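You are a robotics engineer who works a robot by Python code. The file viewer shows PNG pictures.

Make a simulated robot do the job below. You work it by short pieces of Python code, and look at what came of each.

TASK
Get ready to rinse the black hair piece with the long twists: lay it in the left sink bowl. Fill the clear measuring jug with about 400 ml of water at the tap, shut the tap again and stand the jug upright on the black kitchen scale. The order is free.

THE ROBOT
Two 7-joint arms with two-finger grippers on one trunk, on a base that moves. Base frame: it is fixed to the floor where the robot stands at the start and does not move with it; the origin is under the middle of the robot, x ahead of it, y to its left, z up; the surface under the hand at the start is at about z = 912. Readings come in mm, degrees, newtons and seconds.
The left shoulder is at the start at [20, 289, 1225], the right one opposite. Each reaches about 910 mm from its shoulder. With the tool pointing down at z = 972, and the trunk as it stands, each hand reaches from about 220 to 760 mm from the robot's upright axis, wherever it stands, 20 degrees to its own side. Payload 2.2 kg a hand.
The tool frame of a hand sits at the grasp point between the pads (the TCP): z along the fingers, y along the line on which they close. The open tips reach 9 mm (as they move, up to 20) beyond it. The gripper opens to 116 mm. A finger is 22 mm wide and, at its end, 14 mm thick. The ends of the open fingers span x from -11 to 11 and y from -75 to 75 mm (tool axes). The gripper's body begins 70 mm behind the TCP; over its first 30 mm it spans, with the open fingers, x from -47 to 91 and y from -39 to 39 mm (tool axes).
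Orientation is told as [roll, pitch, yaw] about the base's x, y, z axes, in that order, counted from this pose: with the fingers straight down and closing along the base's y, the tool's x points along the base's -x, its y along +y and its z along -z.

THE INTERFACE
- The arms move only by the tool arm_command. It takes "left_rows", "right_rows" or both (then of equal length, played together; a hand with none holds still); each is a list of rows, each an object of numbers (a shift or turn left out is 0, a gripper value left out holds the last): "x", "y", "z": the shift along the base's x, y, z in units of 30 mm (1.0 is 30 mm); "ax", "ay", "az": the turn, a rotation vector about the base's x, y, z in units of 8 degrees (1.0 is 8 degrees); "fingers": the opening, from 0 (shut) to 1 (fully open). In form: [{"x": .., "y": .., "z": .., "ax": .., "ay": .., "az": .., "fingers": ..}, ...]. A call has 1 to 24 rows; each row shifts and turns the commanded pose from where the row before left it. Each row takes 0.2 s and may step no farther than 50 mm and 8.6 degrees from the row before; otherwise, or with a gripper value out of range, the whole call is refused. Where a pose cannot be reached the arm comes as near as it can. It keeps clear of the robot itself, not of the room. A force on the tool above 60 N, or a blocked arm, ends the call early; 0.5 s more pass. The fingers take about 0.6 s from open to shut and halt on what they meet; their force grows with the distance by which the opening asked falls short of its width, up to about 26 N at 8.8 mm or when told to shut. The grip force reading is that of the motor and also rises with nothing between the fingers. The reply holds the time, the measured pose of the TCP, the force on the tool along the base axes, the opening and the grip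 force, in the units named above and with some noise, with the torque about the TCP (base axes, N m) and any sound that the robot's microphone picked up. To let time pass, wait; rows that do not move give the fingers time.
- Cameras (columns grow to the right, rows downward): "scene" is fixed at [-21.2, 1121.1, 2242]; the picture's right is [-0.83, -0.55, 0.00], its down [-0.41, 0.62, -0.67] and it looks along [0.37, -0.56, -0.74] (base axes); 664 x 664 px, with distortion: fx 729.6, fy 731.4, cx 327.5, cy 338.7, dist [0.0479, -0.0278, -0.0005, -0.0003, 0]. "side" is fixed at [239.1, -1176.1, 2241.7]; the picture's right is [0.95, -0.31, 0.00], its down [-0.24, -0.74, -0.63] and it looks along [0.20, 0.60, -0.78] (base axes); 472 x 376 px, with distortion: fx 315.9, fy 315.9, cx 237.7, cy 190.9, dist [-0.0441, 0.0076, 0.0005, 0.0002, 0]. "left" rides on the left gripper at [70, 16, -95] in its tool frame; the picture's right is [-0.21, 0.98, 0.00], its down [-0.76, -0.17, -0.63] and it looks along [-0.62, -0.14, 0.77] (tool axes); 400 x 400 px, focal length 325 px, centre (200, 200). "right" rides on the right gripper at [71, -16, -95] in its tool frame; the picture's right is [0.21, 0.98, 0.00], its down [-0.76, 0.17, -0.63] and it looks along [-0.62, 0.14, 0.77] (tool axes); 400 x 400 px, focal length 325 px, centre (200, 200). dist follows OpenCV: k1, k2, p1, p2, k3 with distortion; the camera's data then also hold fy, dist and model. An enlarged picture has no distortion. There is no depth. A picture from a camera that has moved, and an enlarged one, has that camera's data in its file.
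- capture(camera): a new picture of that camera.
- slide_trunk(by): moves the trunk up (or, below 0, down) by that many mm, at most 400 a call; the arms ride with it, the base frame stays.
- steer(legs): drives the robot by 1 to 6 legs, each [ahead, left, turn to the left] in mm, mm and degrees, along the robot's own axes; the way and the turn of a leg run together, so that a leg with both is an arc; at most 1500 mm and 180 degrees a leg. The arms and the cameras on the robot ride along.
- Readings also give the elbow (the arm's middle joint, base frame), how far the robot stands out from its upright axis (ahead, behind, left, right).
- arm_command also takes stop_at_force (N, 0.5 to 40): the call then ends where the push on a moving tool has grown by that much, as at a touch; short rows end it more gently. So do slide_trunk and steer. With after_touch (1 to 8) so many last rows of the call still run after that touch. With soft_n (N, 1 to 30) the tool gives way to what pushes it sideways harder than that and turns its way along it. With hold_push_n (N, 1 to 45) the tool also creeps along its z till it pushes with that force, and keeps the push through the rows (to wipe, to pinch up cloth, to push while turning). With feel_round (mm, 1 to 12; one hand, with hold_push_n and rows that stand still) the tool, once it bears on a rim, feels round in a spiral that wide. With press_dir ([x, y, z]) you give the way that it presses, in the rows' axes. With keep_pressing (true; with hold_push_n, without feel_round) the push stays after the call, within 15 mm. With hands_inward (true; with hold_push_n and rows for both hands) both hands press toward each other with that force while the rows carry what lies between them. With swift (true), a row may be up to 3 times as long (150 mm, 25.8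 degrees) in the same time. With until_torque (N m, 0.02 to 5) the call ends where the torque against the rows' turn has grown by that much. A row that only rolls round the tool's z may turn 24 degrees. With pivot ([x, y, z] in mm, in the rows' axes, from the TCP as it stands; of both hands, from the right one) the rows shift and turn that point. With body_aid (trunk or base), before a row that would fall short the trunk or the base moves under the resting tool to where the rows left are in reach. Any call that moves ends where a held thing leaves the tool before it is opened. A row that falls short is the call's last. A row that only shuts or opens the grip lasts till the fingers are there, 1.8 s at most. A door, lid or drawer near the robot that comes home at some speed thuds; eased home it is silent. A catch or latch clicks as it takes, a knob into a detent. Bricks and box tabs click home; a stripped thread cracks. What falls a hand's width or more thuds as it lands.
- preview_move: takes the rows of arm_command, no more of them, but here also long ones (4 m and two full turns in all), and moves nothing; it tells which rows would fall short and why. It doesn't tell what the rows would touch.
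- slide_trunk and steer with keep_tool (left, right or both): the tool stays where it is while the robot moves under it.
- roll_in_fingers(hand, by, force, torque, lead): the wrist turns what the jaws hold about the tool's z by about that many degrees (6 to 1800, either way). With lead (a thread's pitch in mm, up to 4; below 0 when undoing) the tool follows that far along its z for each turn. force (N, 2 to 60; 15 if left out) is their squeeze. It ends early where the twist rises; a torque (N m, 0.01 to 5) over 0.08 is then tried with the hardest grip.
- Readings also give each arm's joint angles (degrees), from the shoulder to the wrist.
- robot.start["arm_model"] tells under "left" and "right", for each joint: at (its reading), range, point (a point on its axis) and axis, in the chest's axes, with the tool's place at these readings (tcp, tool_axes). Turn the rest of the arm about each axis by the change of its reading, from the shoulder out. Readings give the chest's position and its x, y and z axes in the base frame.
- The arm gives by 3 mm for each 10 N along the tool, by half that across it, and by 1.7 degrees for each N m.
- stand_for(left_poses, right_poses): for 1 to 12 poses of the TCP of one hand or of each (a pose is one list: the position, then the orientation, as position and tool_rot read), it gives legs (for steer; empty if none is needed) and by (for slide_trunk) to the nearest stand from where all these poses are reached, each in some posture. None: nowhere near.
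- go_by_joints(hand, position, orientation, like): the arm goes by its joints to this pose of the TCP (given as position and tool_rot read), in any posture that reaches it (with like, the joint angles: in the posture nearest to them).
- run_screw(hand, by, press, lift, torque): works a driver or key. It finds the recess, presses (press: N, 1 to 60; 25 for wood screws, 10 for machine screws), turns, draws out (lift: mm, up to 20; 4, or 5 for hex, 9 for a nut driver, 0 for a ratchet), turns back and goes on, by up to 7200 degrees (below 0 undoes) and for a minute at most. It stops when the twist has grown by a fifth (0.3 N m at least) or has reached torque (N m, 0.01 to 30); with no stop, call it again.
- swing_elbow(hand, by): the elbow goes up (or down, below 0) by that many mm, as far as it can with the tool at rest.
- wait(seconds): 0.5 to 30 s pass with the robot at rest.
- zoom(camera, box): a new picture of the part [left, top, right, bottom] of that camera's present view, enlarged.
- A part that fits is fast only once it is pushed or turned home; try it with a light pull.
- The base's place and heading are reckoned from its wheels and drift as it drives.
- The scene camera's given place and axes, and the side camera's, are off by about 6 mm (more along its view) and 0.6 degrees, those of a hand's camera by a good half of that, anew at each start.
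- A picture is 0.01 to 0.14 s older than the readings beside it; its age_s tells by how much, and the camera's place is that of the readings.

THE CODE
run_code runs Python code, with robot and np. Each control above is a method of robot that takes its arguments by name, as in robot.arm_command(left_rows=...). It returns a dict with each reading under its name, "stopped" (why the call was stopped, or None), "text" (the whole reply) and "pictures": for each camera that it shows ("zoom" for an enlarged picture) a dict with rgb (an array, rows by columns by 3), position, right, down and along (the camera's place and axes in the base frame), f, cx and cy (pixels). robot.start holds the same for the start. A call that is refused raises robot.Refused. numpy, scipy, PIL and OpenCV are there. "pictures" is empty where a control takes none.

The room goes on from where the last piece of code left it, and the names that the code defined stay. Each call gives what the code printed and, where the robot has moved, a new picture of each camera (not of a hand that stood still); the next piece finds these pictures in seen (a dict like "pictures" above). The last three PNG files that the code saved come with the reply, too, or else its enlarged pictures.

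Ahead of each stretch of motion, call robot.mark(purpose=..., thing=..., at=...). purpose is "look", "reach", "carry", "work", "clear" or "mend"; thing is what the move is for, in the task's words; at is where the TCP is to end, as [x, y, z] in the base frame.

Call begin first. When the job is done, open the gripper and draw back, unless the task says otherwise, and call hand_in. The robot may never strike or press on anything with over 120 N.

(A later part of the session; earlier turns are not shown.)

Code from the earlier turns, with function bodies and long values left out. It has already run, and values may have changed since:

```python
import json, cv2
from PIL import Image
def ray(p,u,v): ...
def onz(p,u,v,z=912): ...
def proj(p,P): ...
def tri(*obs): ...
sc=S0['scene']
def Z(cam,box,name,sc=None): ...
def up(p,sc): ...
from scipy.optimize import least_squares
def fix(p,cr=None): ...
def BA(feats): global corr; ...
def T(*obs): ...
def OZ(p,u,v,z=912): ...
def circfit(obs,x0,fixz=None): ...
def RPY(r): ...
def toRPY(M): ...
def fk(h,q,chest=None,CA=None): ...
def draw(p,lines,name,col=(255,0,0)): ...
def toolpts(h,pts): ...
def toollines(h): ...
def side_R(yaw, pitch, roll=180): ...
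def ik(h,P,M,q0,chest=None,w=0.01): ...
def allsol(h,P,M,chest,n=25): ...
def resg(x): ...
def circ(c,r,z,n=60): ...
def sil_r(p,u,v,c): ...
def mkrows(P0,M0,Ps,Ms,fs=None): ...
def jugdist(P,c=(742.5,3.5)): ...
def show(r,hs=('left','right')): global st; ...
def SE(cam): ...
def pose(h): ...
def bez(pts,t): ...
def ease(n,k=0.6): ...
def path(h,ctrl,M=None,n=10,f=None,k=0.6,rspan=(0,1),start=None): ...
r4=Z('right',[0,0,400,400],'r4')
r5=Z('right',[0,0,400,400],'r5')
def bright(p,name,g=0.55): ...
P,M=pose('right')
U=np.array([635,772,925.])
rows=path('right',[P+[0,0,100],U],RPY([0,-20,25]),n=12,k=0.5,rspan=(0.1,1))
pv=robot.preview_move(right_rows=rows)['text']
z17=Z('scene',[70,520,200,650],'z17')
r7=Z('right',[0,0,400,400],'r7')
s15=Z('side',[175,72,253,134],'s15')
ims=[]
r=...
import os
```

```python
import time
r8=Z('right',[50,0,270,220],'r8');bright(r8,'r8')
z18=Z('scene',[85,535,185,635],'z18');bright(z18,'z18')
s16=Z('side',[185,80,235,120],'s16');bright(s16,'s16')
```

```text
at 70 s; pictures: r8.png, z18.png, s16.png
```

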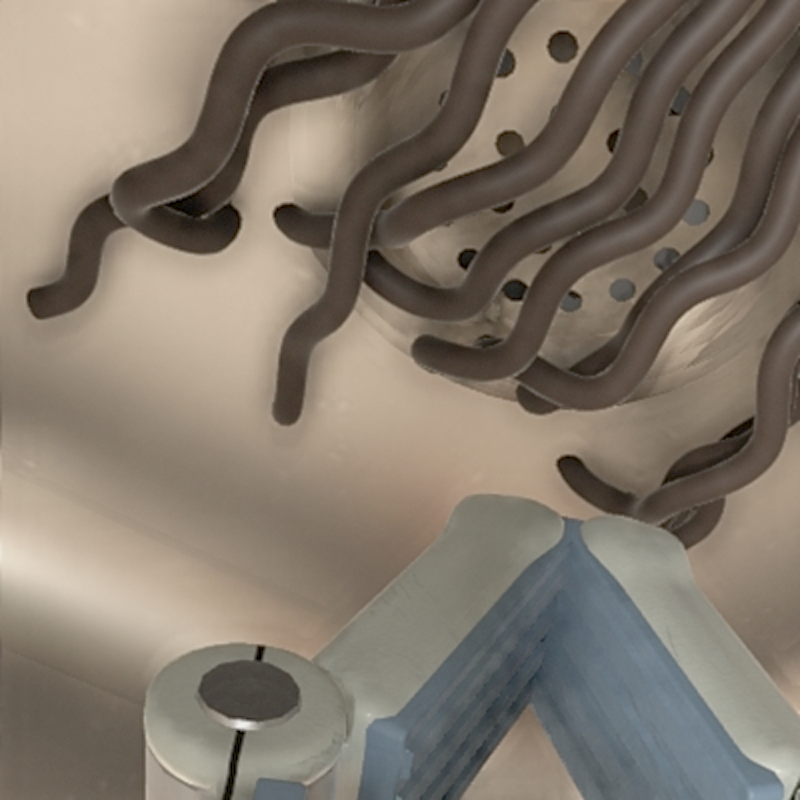

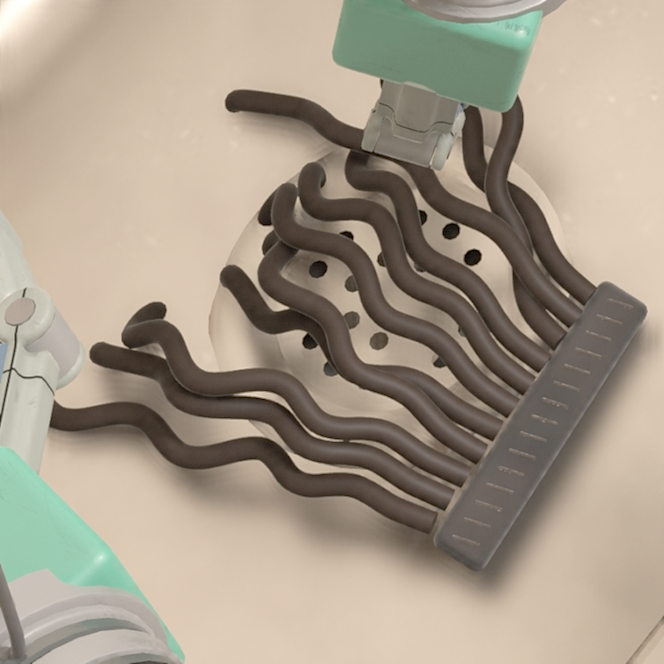

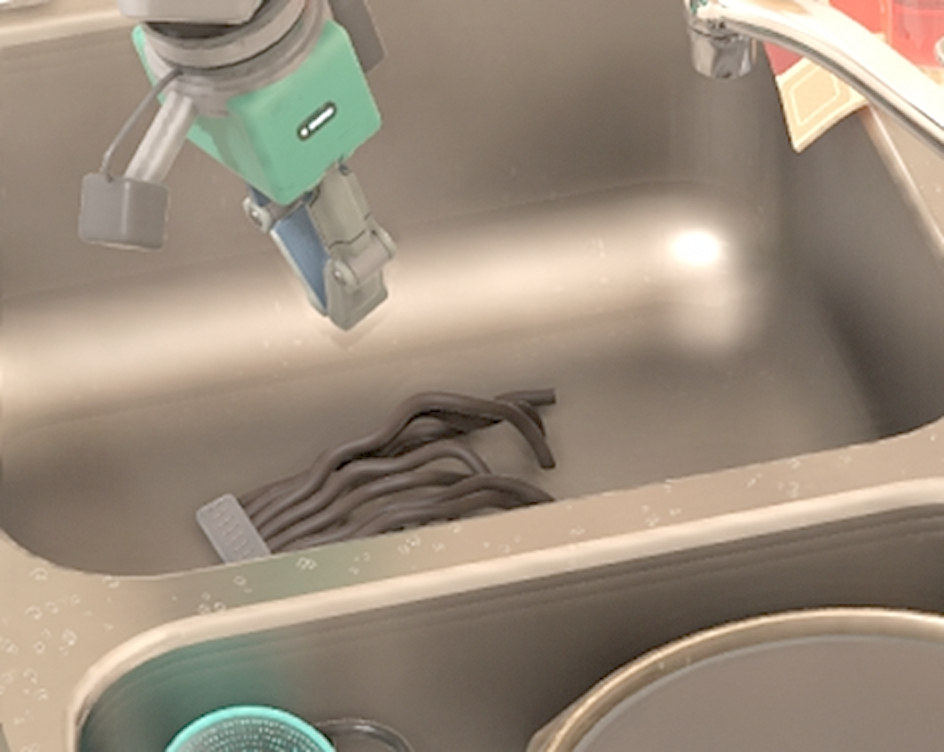

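```python
dc=np.array([653.5,785.6,758])
print('hand',[OZ(r8,*q,760)[:2]-dc[:2] for q in [(38,302),(190,205),(232,212),(287,415),(285,213),(372,265),(422,348),(530,378),(532,400),(568,465)]])
print('scene',[OZ(z18,*q,760)[:2]-dc[:2] for q in [(232,100),(355,155),(316,170),(268,215),(270,245),(230,275),(162,308),(97,353)]])
print('ring',[np.linalg.norm(OZ(z18,*q,760)[:2]-dc[:2]) for q in [(210,320),(560,230),(270,190)]])
print('band',[OZ(z18,*q,770) for q in [(603,283),(647,303),(481,566),(438,540)]])
hairlen=[(198,517),(210,530),(236,533),(260,583),(291,578),(329,597),(326,570),(372,576),(397,554),(428,572),(447,532)]
print('lengths',[round(-869-OZ(r4,*q,917)[1]) for q in hairlen])
print('earlier entries',np.array([[674.3,731],[671.8,743.7],[655.4,769.9],[650.8,789.7],[654.3,805.8],[649.9,814.4]])-dc[:2])
ims=[];ims2=[]
for i in range(6):
    p=Z('right',[30,0,290,200],'tmp');ims.append(cv2.resize((255*(p['rgb']/255.)**.6).astype(np.uint8),(480,480),interpolation=cv2.INTER_AREA));time.sleep(0.3)
os.remove('tmp.png')
Image.fromarray(np.vstack([np.hstack(ims[:3]),np.hstack(ims[3:])])).save('seq.png')
```

```text
hand [array([ 91.7, -78.8]), array([ 47.8, -59.8]), array([ 43.9, -52.1]), array([ 86.6, -19.7]), array([ 37.3, -43.1]), array([ 37. , -22.8]), array([49. , -3.3]), array([40.7, 21.2]), array([45.7, 25.2]), array([57. , 44.2])]
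scene [array([ 91. , -18.3]), array([ 44.4, -26.2]), array([ 51.4, -15.5]), array([53.6,  4.2]), array([46. , 11.2]), array([49.6, 25.5]), array([59.9, 45.2]), array([66.5, 67.1])]
ring [np.float64(59.67763734916909), np.float64(51.468719165090114), np.float64(59.027295299931374)]
band [array([598.3, 750.7, 770. ]), array([582.5, 748. , 770. ]), array([570.1, 838.7, 770. ]), array([586.3, 839.9, 770. ])]
lengths [162, 170, 170, 206, 199, 211, 189, 190, 170, 181, 150]
earlier entries [[ 20.8 -54.6]
 [ 18.3 -41.9]
 [  1.9 -15.7]
 [ -2.7   4.1]
 [  0.8  20.2]
 [ -3.6  28.8]]
at 78 s; pictures: seq.png
```

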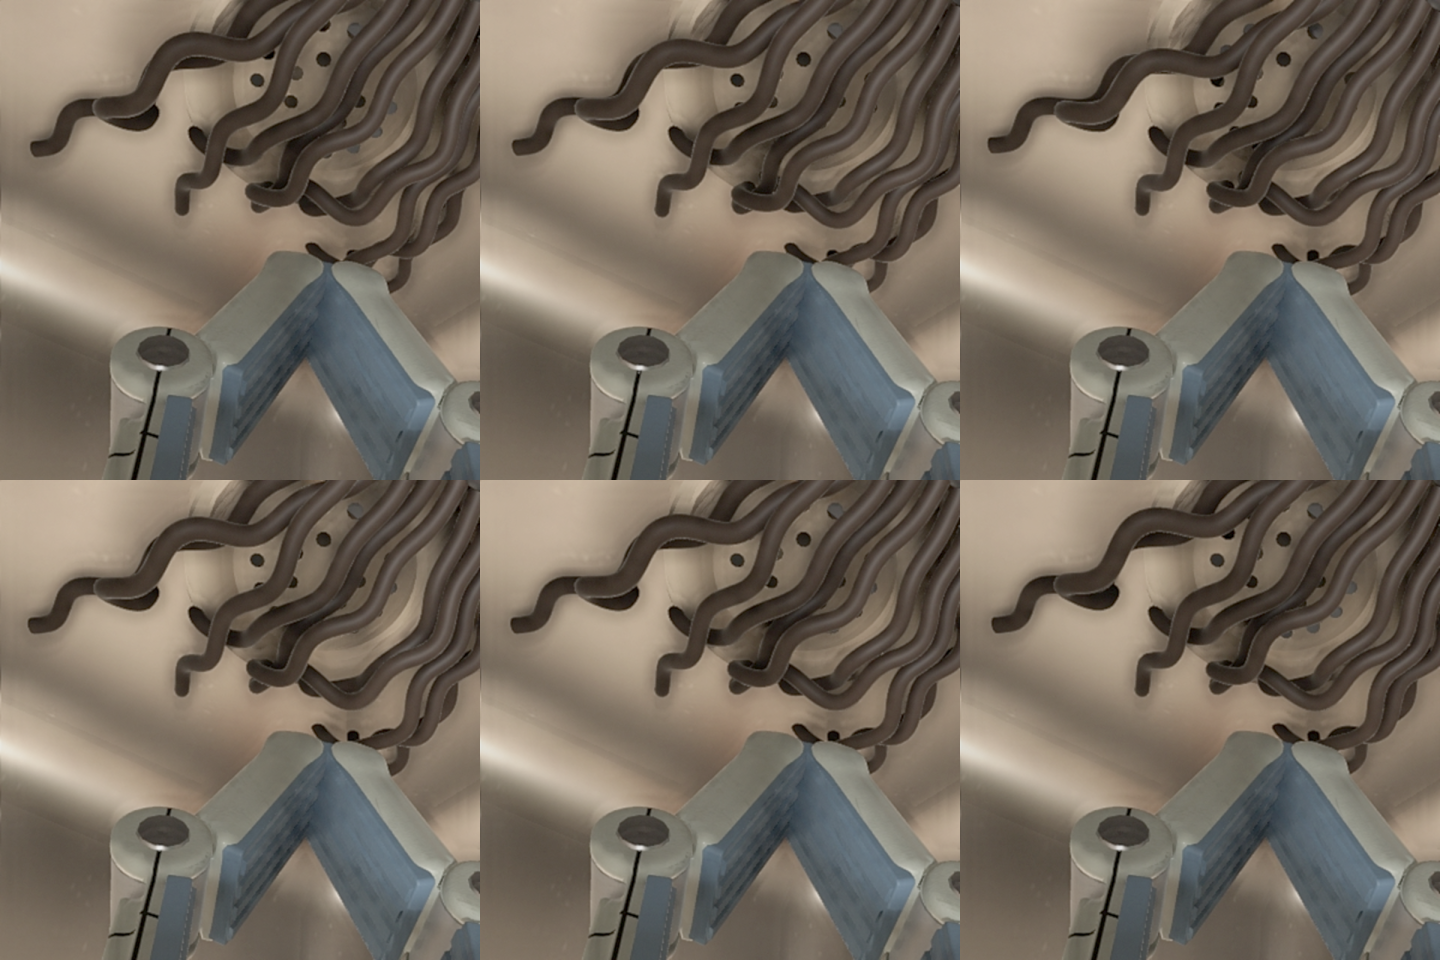

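```python
ims=[];Wj=[]
for i in range(3):
    r=robot.wait(seconds=15);print(r['clock'],r['left_mean force'],r['right_mean force'],r['left_grip_width']);Wj.append(r['left_mean force'][2])
    for k in range(2):
        p=Z('scene',[70,510,210,650],'tmp');ims.append(cv2.resize(p['rgb'],(440,440),interpolation=cv2.INTER_AREA))
os.remove('tmp.png')
Image.fromarray(np.vstack([np.hstack(ims[0::2]),np.hstack(ims[1::2])])).save('seq.png');st=r
l7=Z('left',[0,0,400,400],'l7')
```

```text
96.6 [0.03, -0.05, -1.58] [-0.03, -0.07, 0.01] 112.2
112.4 [0.01, 0.07, -1.55] [-0.08, -0.05, 0.01] 112.2
128.2 [-0.04, -0.01, -1.62] [0.09, 0.04, -0.04] 112.2
at 130 s; pictures: scene, side, seq.png, l7.png
```

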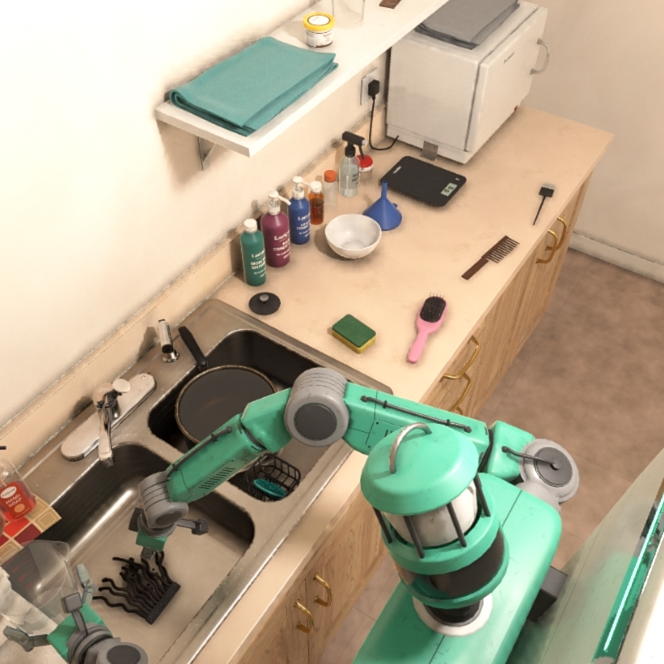

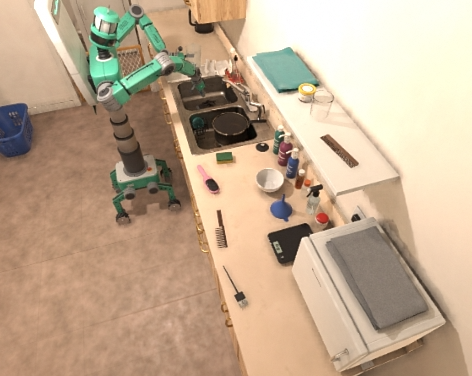

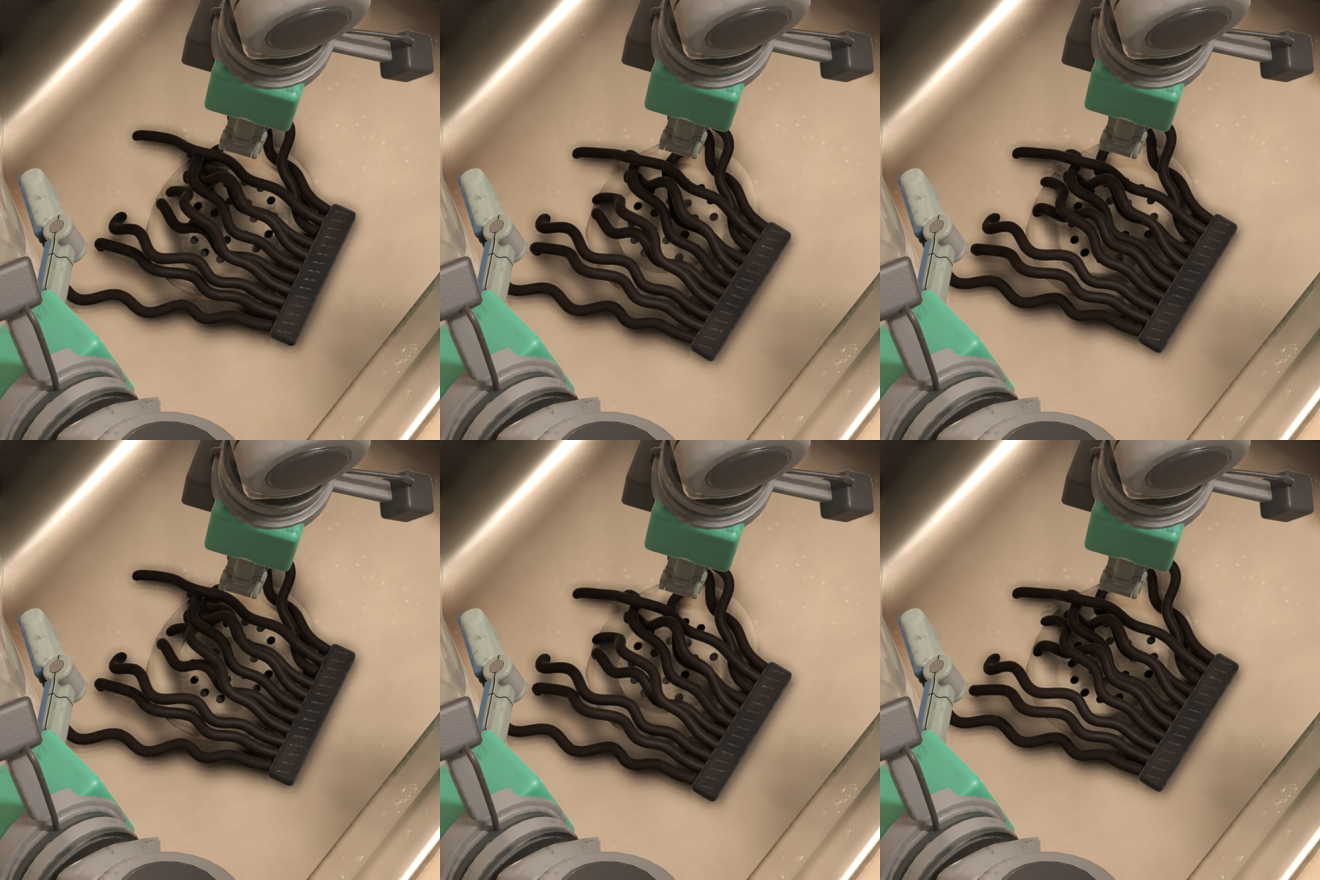

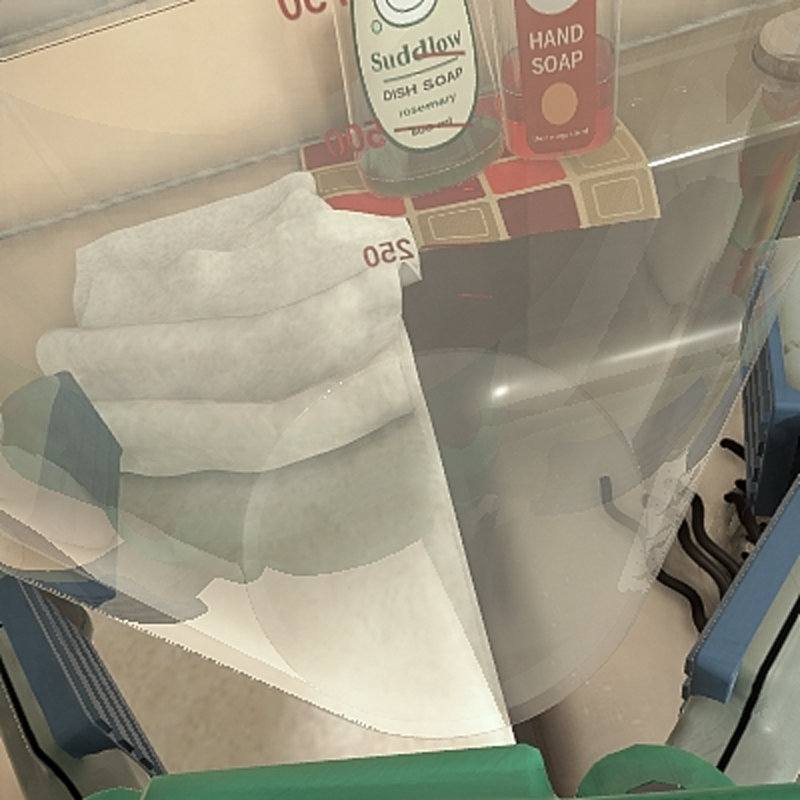

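```python
def bandc(fr):
    return [OZ(sc,70+u*140/440,510+v*140/440,768) for u,v in fr]
E=np.array([bandc(f) for f in [[(345,209),(283,339)],[(341,228),(262,354)],[(347,220),(271,347)],[(345,210),(280,340)],[(342,228),(264,354)],[(349,219),(271,346)]]])
print(E.mean(1),np.degrees(np.arctan2(-(E[:,1,0]-E[:,0,0]),E[:,1,1]-E[:,0,1])))
B=E.mean((0,1))
for pit in (0,-6,-10,-15):
    Mb=RPY([0,pit,6]);Hb=np.array([B[0],B[1],765])-Mb[:,2]*10
    print(pit,Hb,robot.preview_move(right_rows=path('right',[Hb+[0,0,60],Hb+[0,0,-3]],Mb,n=10))['text'])
```

```text
[[581.9 788.2 768. ]
 [581.1 801.  768. ]
 [580.4 794.6 768. ]
 [582.3 789.2 768. ]
 [580.3 800.5 768. ]
 [580.3 793.8 768. ]] [15.4  8.   9.3 14.2  8.4  8.6]
0 [581.  794.5 775. ] right hand would fall short: row 9, 10 (row 9: joint 2 at its end (1 is at the shoulder); short by 10.0 mm and 2.0 degrees; the last pose is in reach with the trunk moved by -50.0 mm; with body_aid the robot looks for a place from which the rows are in reach)
-6 [580.  794.4 774.9] every row is in reach
-10 [579.3 794.4 774.8] every row is in reach
-15 [578.5 794.3 774.7] every row is in reach
at 134 s; pictures: scene, side
```

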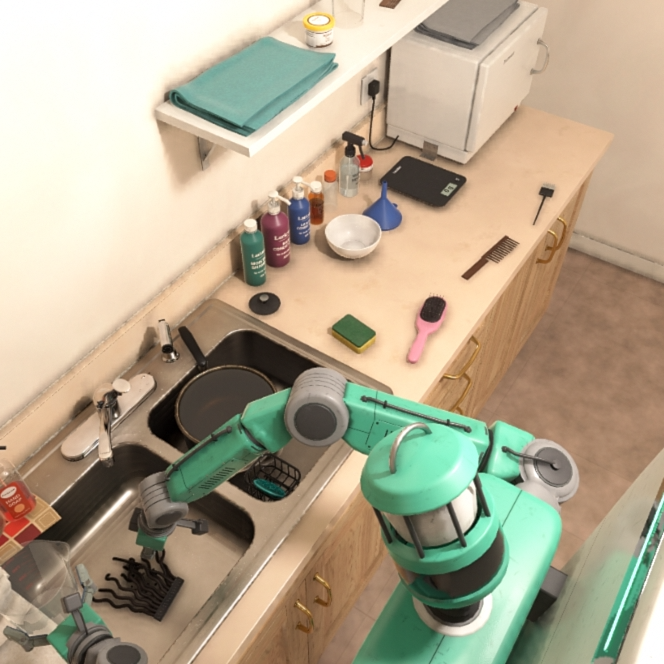

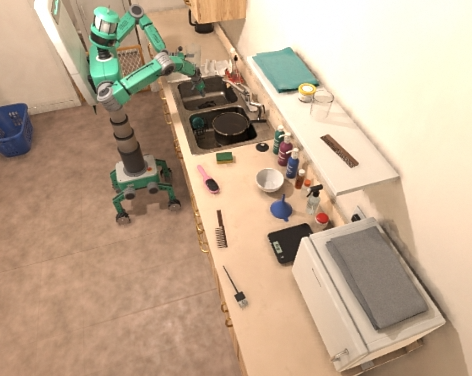

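```python
Mb=RPY([0,-7,10]);Hb=np.array([580,794,775.])
robot.mark(purpose='mend',thing='black hair piece with the long twists',at=Hb.tolist())
r=robot.arm_command(right_rows=path('right',[Hb+[3,0,100],Hb+[0,0,35]],Mb,n=8,f=1,k=0.8));show(r,['right'])
ims=[];rr=[]
for i in range(4):
    p=Z('right',[0,0,400,400],'tmp',1);rr.append(p);ims.append((255*(p['rgb']/255.)**.7).astype(np.uint8));time.sleep(0.2)
os.remove('tmp.png')
Image.fromarray(np.vstack([np.hstack(ims[:2]),np.hstack(ims[2:])])).save('seq.png')
z17=Z('scene',[80,480,260,660],'z17')
```

```text
t 136.1 stopped None base [7.4, 710.8, 0.1] chest [13.0, 713.4, 1225.8]
right [579.0, 794.1, 810.4] [-0.1, -7.3, 10.2] F [0.3, 0.3, 1.1] T [-0.02, 0.01, 0.04] w 114.2 0.1 q [89.4, -21.1, 37.4, 46.0, -55.3, -49.5, 47.8] el [358.8, 569.8, 1196.0]
{"right joints allow a turn about the tool's z of": [120.0, -220.0]}
at 138 s; pictures: scene, right, side, seq.png, z17.png
```

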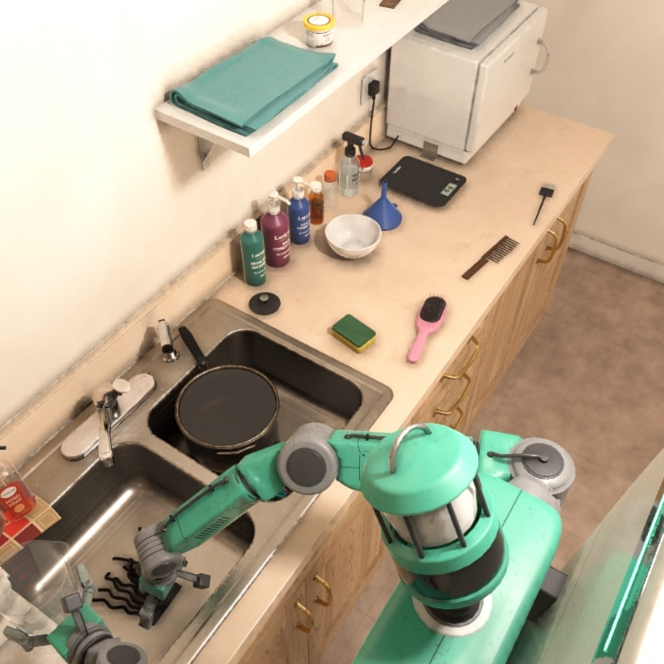

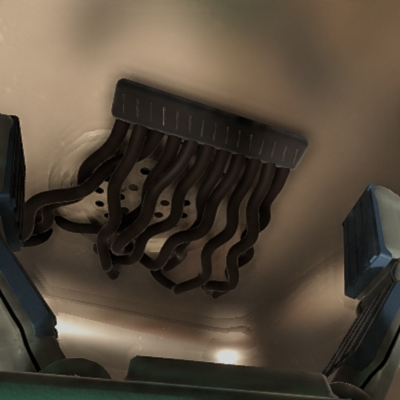

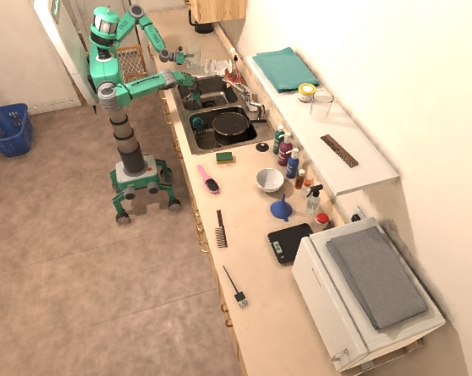

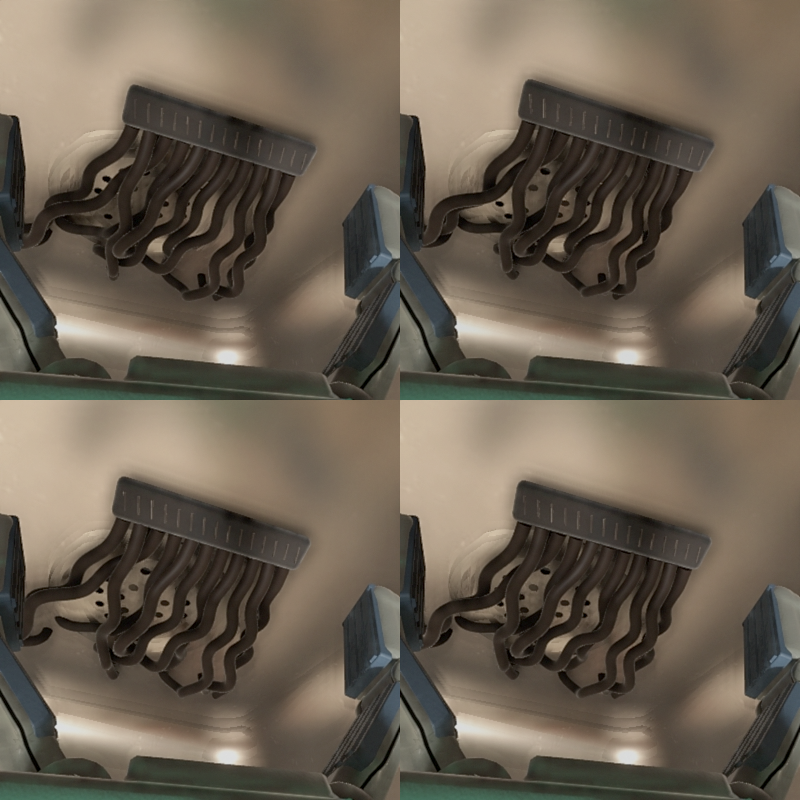

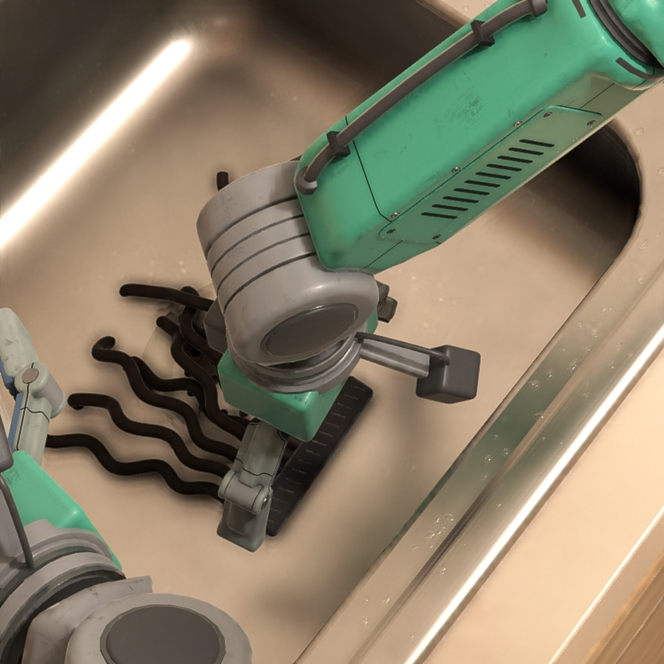

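```python
fr=[[(131,85),(317,148),(305,179),(123,123)],[(127,79),(314,139),(303,172),(119,116)],[(120,76),(311,135),(300,171),(112,115)],[(120,80),(312,138),(302,172),(113,120)]]
for p,f in zip(rr,fr):
    def L(z):
        B=np.array([OZ(p,*q,z) for q in f]);return B,np.linalg.norm((B[1]+B[2]-B[0]-B[3])/2)
    z=least_squares(lambda z:L(z[0])[1]-90.2,[770]).x[0];B,_=L(z);d=(B[1]+B[2]-B[0]-B[3]);print(B.mean(0),np.degrees(np.arctan2(-d[0],d[1])))
r8=Z('right',[20,110,280,340],'r8');bright(r8,'r8',.5)
```

```text
[577.9 807.6 771.6] 2.5254228286106235
[576.6 805.1 769.2] 3.4116036638265284
[575.8 802.1 770.5] 3.9579413914281947
[576.6 802.8 771.6] 4.762343466952427
at 142 s; pictures: r8.png
```

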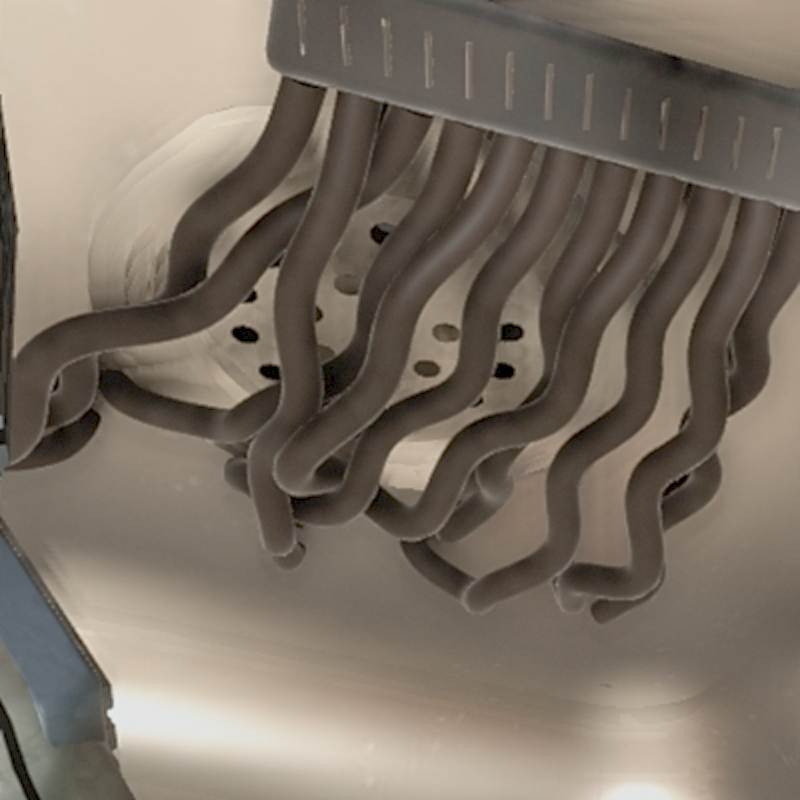

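```python
def findband(p):
    g=cv2.GaussianBlur(p['rgb'].astype(np.float32),(0,0),1.0)
    m=((g.sum(2)<210)).astype(np.uint8);m[200:]=0;m[:,:40]=0;m[:,345:]=0
    ys,xs=np.nonzero(m)
    i=np.argmin(xs*0.45+ys);j=np.argmax(xs-ys*0.35)
    a=OZ(p,xs[i],ys[i],770.7);b=OZ(p,xs[j],ys[j],770.7);d=(b-a)/np.linalg.norm(b-a)
    return (a+b)/2+8.5*np.array([d[1],-d[0],0]),np.degrees(np.arctan2(-d[0],d[1])),np.linalg.norm(b-a)
def CAP(cam):
    p=dict(robot.capture(camera=cam)['pictures'][cam]);p['cam']=cam;return p
print([findband(p) for p in rr])
obs=[findband(CAP('right')) for i in range(3)];print(obs)
bc=np.mean([o[0] for o in obs],0);yw=np.mean([o[1] for o in obs])
if np.linalg.norm(bc[:2]-[578,800])<18 and abs(yw-6)<12:
    Hb=np.array([bc[0]+0.5,bc[1],776.5]);Mb=RPY([0,-8,yw])
    rows=path('right',[Hb+[0,0,25],Hb],Mb,n=4,k=0.6,rspan=(0,.6))
    pv=robot.preview_move(right_rows=rows)['text'];print(pv,Hb)
    if pv.startswith('every'):
        robot.mark(purpose='mend',thing='black hair piece with the long twists',at=Hb.tolist())
        r=robot.arm_command(right_rows=rows+[{},{'fingers':0}]);show(r,['right'])
r7=Z('right',[0,0,400,400],'r7');bright(r7,'r7',0.6)
z17=Z('scene',[80,480,260,660],'z17')
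```

```text
[(array([537. , 808.9, 770.7]), np.float64(-4.496113836688985), np.float64(39.626614091862294)), (array([537. , 807.7, 770.7]), np.float64(-1.316445458968658), np.float64(43.173130288196354)), (array([538.3, 808.6, 770.7]), np.float64(-12.974376311307838), np.float64(31.1458696734461)), (array([536.7, 808.2, 770.7]), np.float64(-8.770739430275567), np.float64(35.18347201363858))]
[(array([539. , 808.7, 770.7]), np.float64(-14.099759599076194), np.float64(34.00535252418782)), (array([574.2, 799.3, 770.7]), np.float64(3.744261336280112), np.float64(84.02399753002388)), (array([573.6, 799. , 770.7]), np.float64(3.4965051527442146), np.float64(83.85794976662646))]
every row is in reach [562.8 802.3 776.5]
t 148.7 stopped None base [7.4, 710.8, 0.1] chest [13.9, 713.8, 1225.6]
right [568.6, 799.3, 781.5] [0.1, -4.1, -2.1] F [16.1, -1.3, 9.4] T [0.05, 2.34, 0.27] w 82.8 25.7 q [81.6, -21.8, 43.1, 37.7, -61.7, -55.5, 57.7] el [350.1, 574.2, 1154.5]
{'left_mean force': [0.11, 0.06, -1.48], 'right_mean force': [15.65, -1.33, 9.14], "right joints allow a turn about the tool's z of": [110.0, -230.0]}
at 150 s; pictures: scene, right, side, r7.png, z17.png
```

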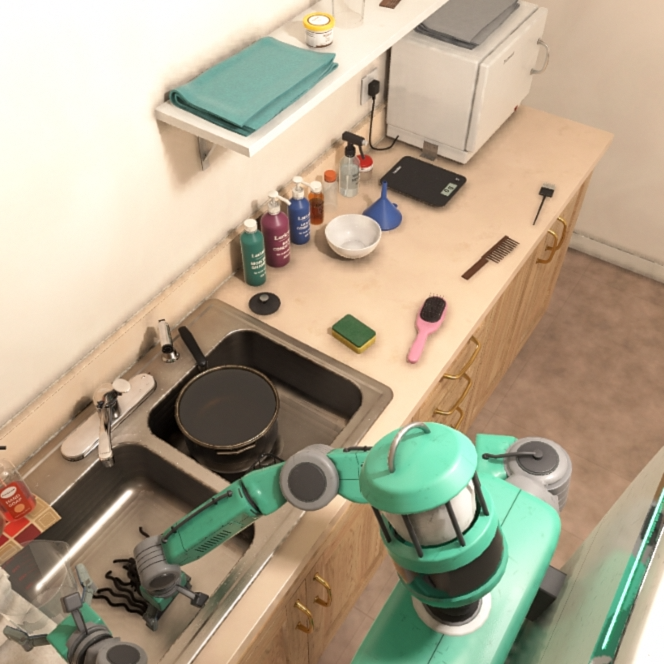

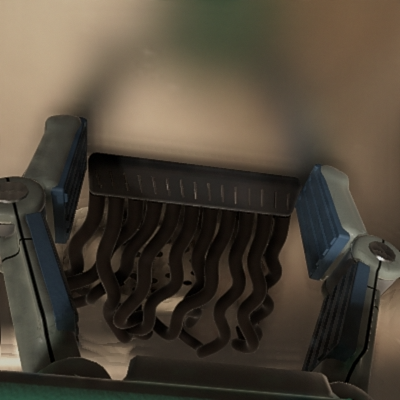

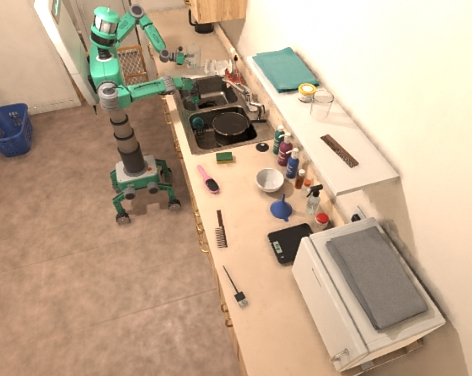

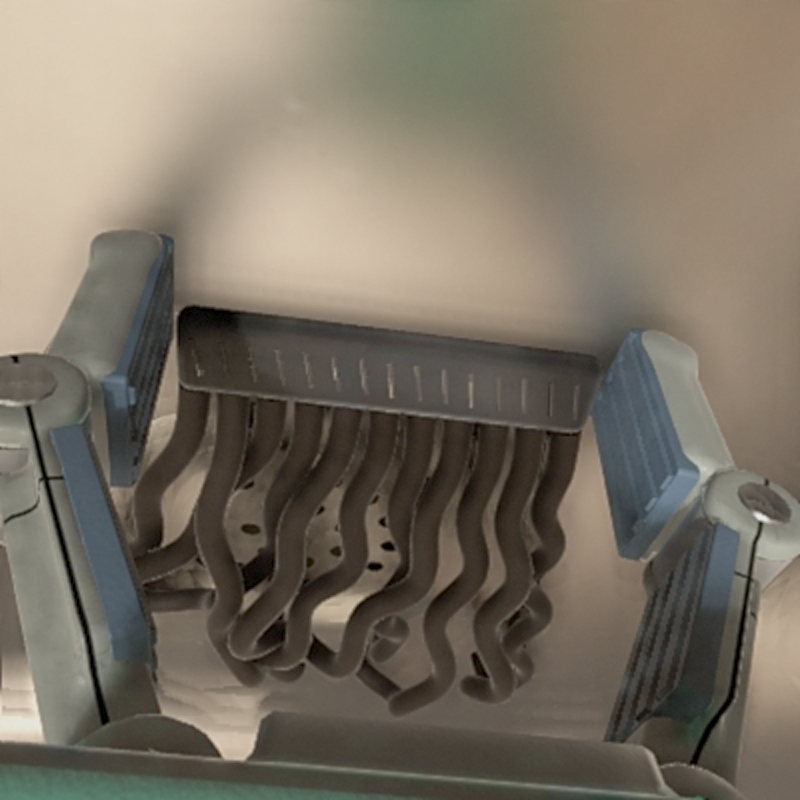

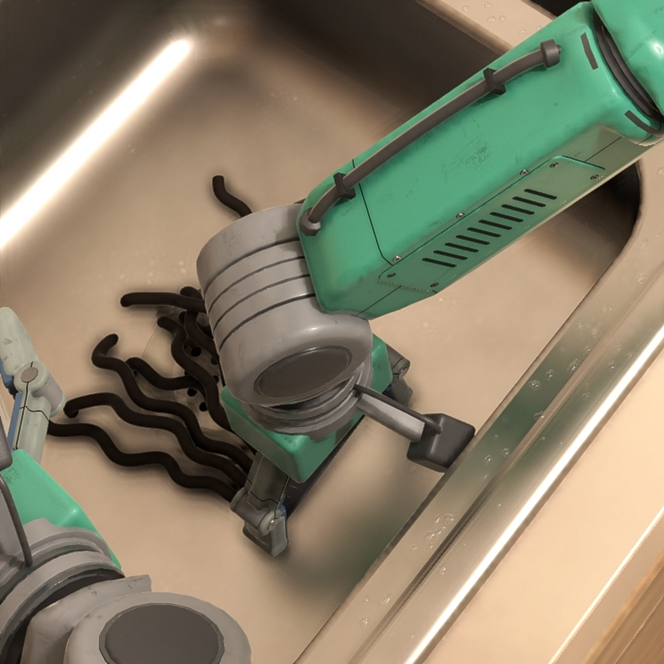

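```python
cmd=(Hb.copy(),Mb.copy())
H2=np.array([577.,801.,779.]);M2=RPY([0,-6,4])
rows=mkrows(cmd[0],cmd[1],[[567,801,780],[569,800,781],[569,800,781],[573,800.5,780],H2],[RPY([0,-6,-2]),RPY([0,-4.5,-2]),RPY([0,-4.5,-2]),RPY([0,-5,1]),M2],[1]*5)
robot.mark(purpose='mend',thing='black hair piece with the long twists',at=H2.tolist())
r=robot.arm_command(right_rows=rows);show(r,['right'])
ims=[];rr=[]
for i in range(4):
    p=CAP('right');rr.append(p);ims.append((255*(p['rgb']/255.)**.7).astype(np.uint8));time.sleep(0.2)
Image.fromarray(np.vstack([np.hstack(ims[:2]),np.hstack(ims[2:])])).save('seq.png')
z17=Z('scene',[80,480,260,660],'z17')
```

```text
t 151.7 stopped None base [7.4, 710.8, 0.1] chest [13.2, 714.3, 1225.3]
right [577.2, 802.9, 778.5] [0.1, -5.9, 4.0] F [-0.4, -0.4, -0.4] T [0.01, -0.06, 0.01] w 114.6 0.1 q [80.0, -22.7, 42.6, 34.3, -62.0, -54.7, 50.3] el [345.8, 579.4, 1145.0]
{"right joints allow a turn about the tool's z of": [120.0, -220.0]}
at 153 s; pictures: scene, right, side, seq.png, z17.png
```

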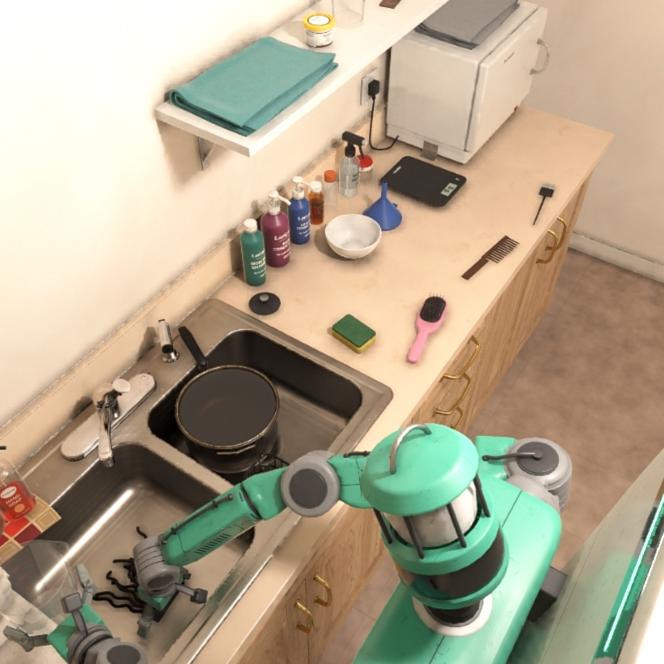

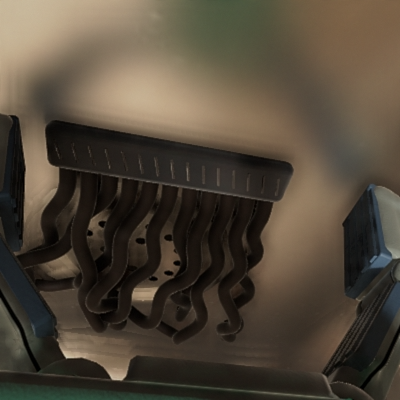

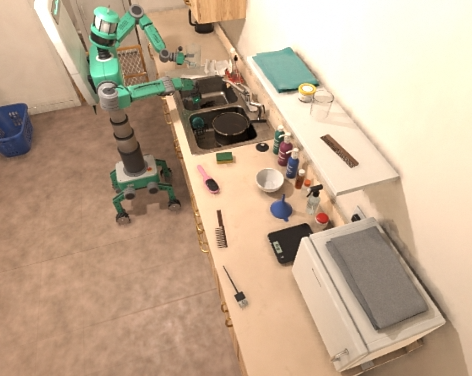

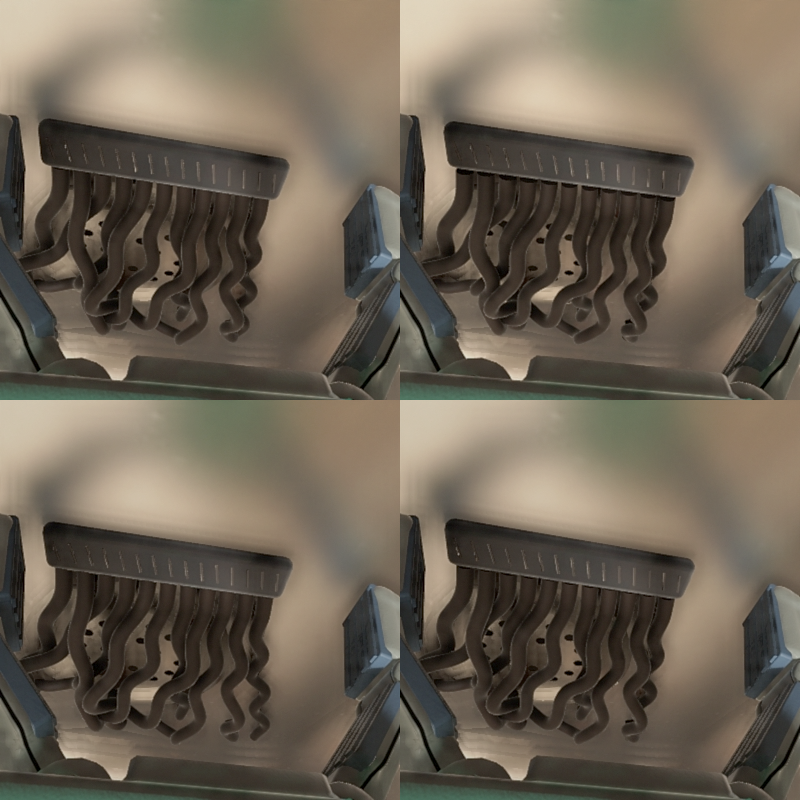

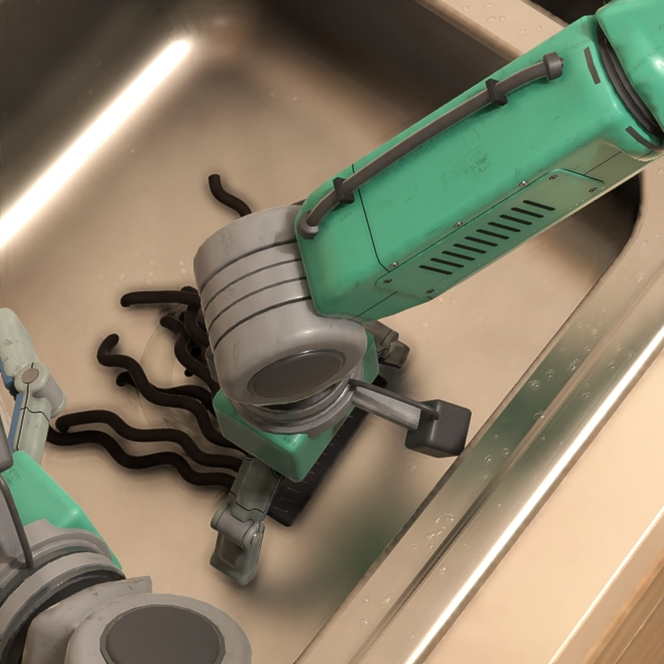

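```python
def bandfit(p,f):
    def L(z):
        B=np.array([OZ(p,*q,z) for q in f]);return B,np.linalg.norm((B[1]+B[2]-B[0]-B[3])/2)
    z=least_squares(lambda z:L(z[0])[1]-90.2,[p['position'][2]-100]).x[0];B,_=L(z);d=(B[1]+B[2]-B[0]-B[3]);return B.mean(0),np.degrees(np.arctan2(-d[0],d[1]))
b1,y1=bandfit(r5,[(178,256),(626,338),(596,416),(172,342)]);print(b1,y1,(b1-[419.8,-860.1,928.8])@RPY([.1,.2,-90.6]))
b2,y2=bandfit(rr[2],[(46,121),(295,157),(284,199),(44,166)]);P,M=pose('right');print(b2,y2,(b2-P)@M)
```

```text
[ 421.5 -863.   914.1] -90.24287322614285 [-2.9  1.8 14.6]
[574.1 791.1 769.7] 7.123960368608792 [  4.8 -11.5   8.4]
at 153 s; pictures: none, as the robot has not moved
```

```python
H3=np.array([575.,792.,775.8]);M3=RPY([0,-4.5,7])
rows=path('right',[H3],M3,n=2)
pv=robot.preview_move(right_rows=rows)['text'];print(pv)
robot.mark(purpose='mend',thing='black hair piece with the long twists',at=H3.tolist())
r=robot.arm_command(right_rows=rows+[{'fingers':0}]);show(r,['right'])
r7=Z('right',[0,0,400,400],'r7');bright(r7,'r7',0.6)
for i in range(3):
    r=robot.wait(seconds=0.5);print(r['right_ft_force'],r['right_ft_torque'],r['right_mean force'],r['right_grip_width'])
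st=r
```

```text
every row is in reach
t 160.2 stopped None base [7.4, 710.8, 0.1] chest [12.1, 713.5, 1225.9]
right [575.7, 791.2, 776.0] [0.0, -4.4, 6.7] F [-0.2, -1.1, 2.6] T [-0.04, 0.04, -0.01] w 83.2 24.7 q [80.4, -21.1, 43.1, 35.7, -61.2, -55.1, 46.6] el [350.6, 575.4, 1150.6]
{"right joints allow a turn about the tool's z of": [120.0, -220.0]}
[-1.0, -1.7, 2.4] [-0.06, 0.02, -0.07] [-1.31, -1.84, 3.3] 83.2
[-0.6, -2.0, 3.5] [-0.08, 0.05, 0.0] [-1.41, -1.78, 3.8] 83.2
[-1.2, -2.0, 2.9] [-0.07, 0.05, -0.02] [-0.98, -2.01, 3.42] 83.2
at 163 s; pictures: scene, right, side, r7.png
```

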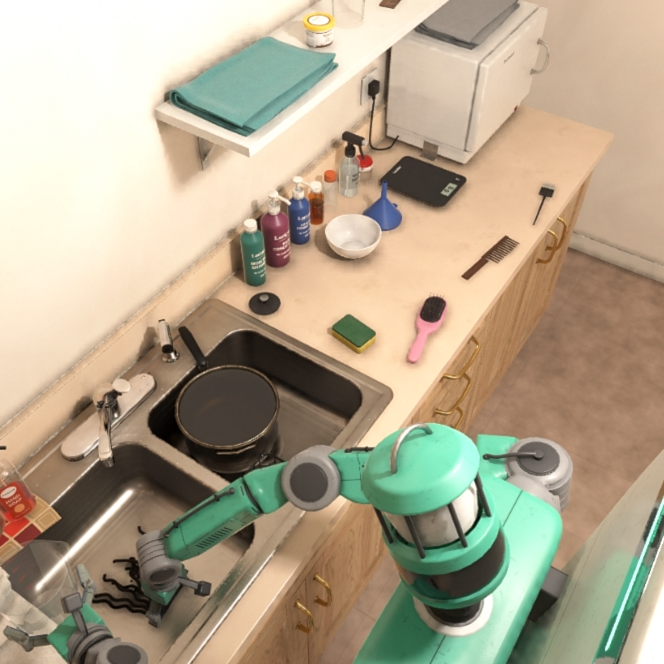

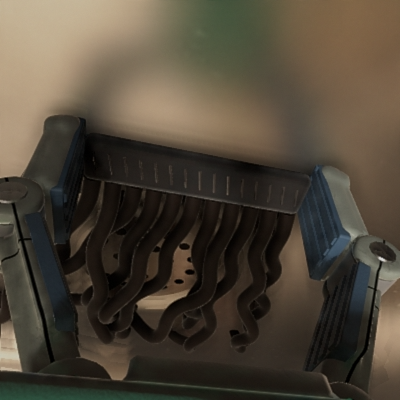

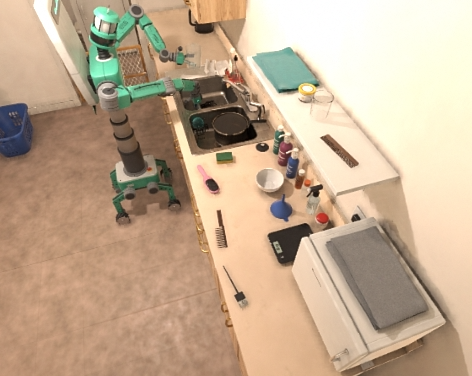

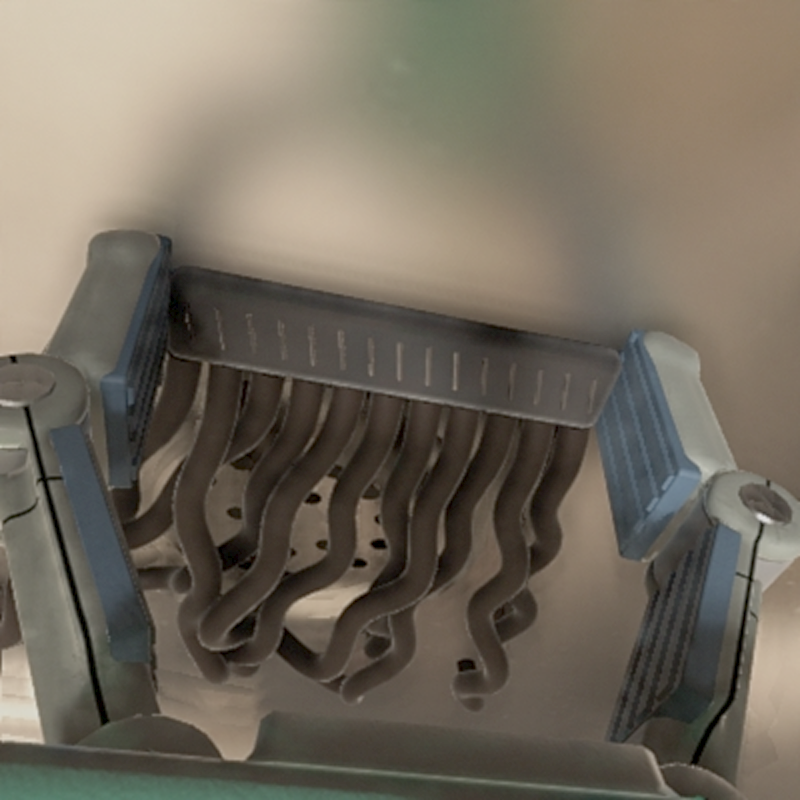

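```python
robot.mark(purpose='mend',thing='black hair piece with the long twists',at=[578,785,955])
rows=[{'z':10/30,'x':0.2/30,'y':-0.35/30} for i in range(18)]
r=robot.arm_command(right_rows=rows,stop_at_force=9);show(r,['right'])
def look3():
    global r7,z17,s15
    r7=Z('right',[0,0,400,400],'r7');bright(r7,'r7',0.6)
    z17=Z('scene',[70,490,230,650],'z17');bright(z17,'z17',0.7)
    s15=Z('side',[175,66,253,128],'s15');bright(s15,'s15',0.6)
look3()
```

```text
t 166.0 stopped stopped in row 7 (right hand): the force on the tool changed by as much as was asked; the commanded pose now lies on the row's line, as far along as the tool got base [7.5, 710.8, 0.1] chest [15.5, 714.5, 1224.7]
right [579.9, 787.7, 829.1] [0.1, -4.4, 6.6] F [5.2, 0.2, -2.2] T [0.03, 0.04, 0.04] w 83.2 23.7 q [89.1, -17.6, 46.0, 46.7, -61.6, -55.8, 51.0] el [364.5, 552.0, 1202.0]
{"right joints allow a turn about the tool's z of": [120.0, -220.0], 'stopped in row 7 (right hand)': "the force on the tool changed by as much as was asked; the commanded pose now lies on the row's line, as far along as the tool got"}
at 167 s; pictures: scene, right, side, r7.png, z17.png, s15.png
```

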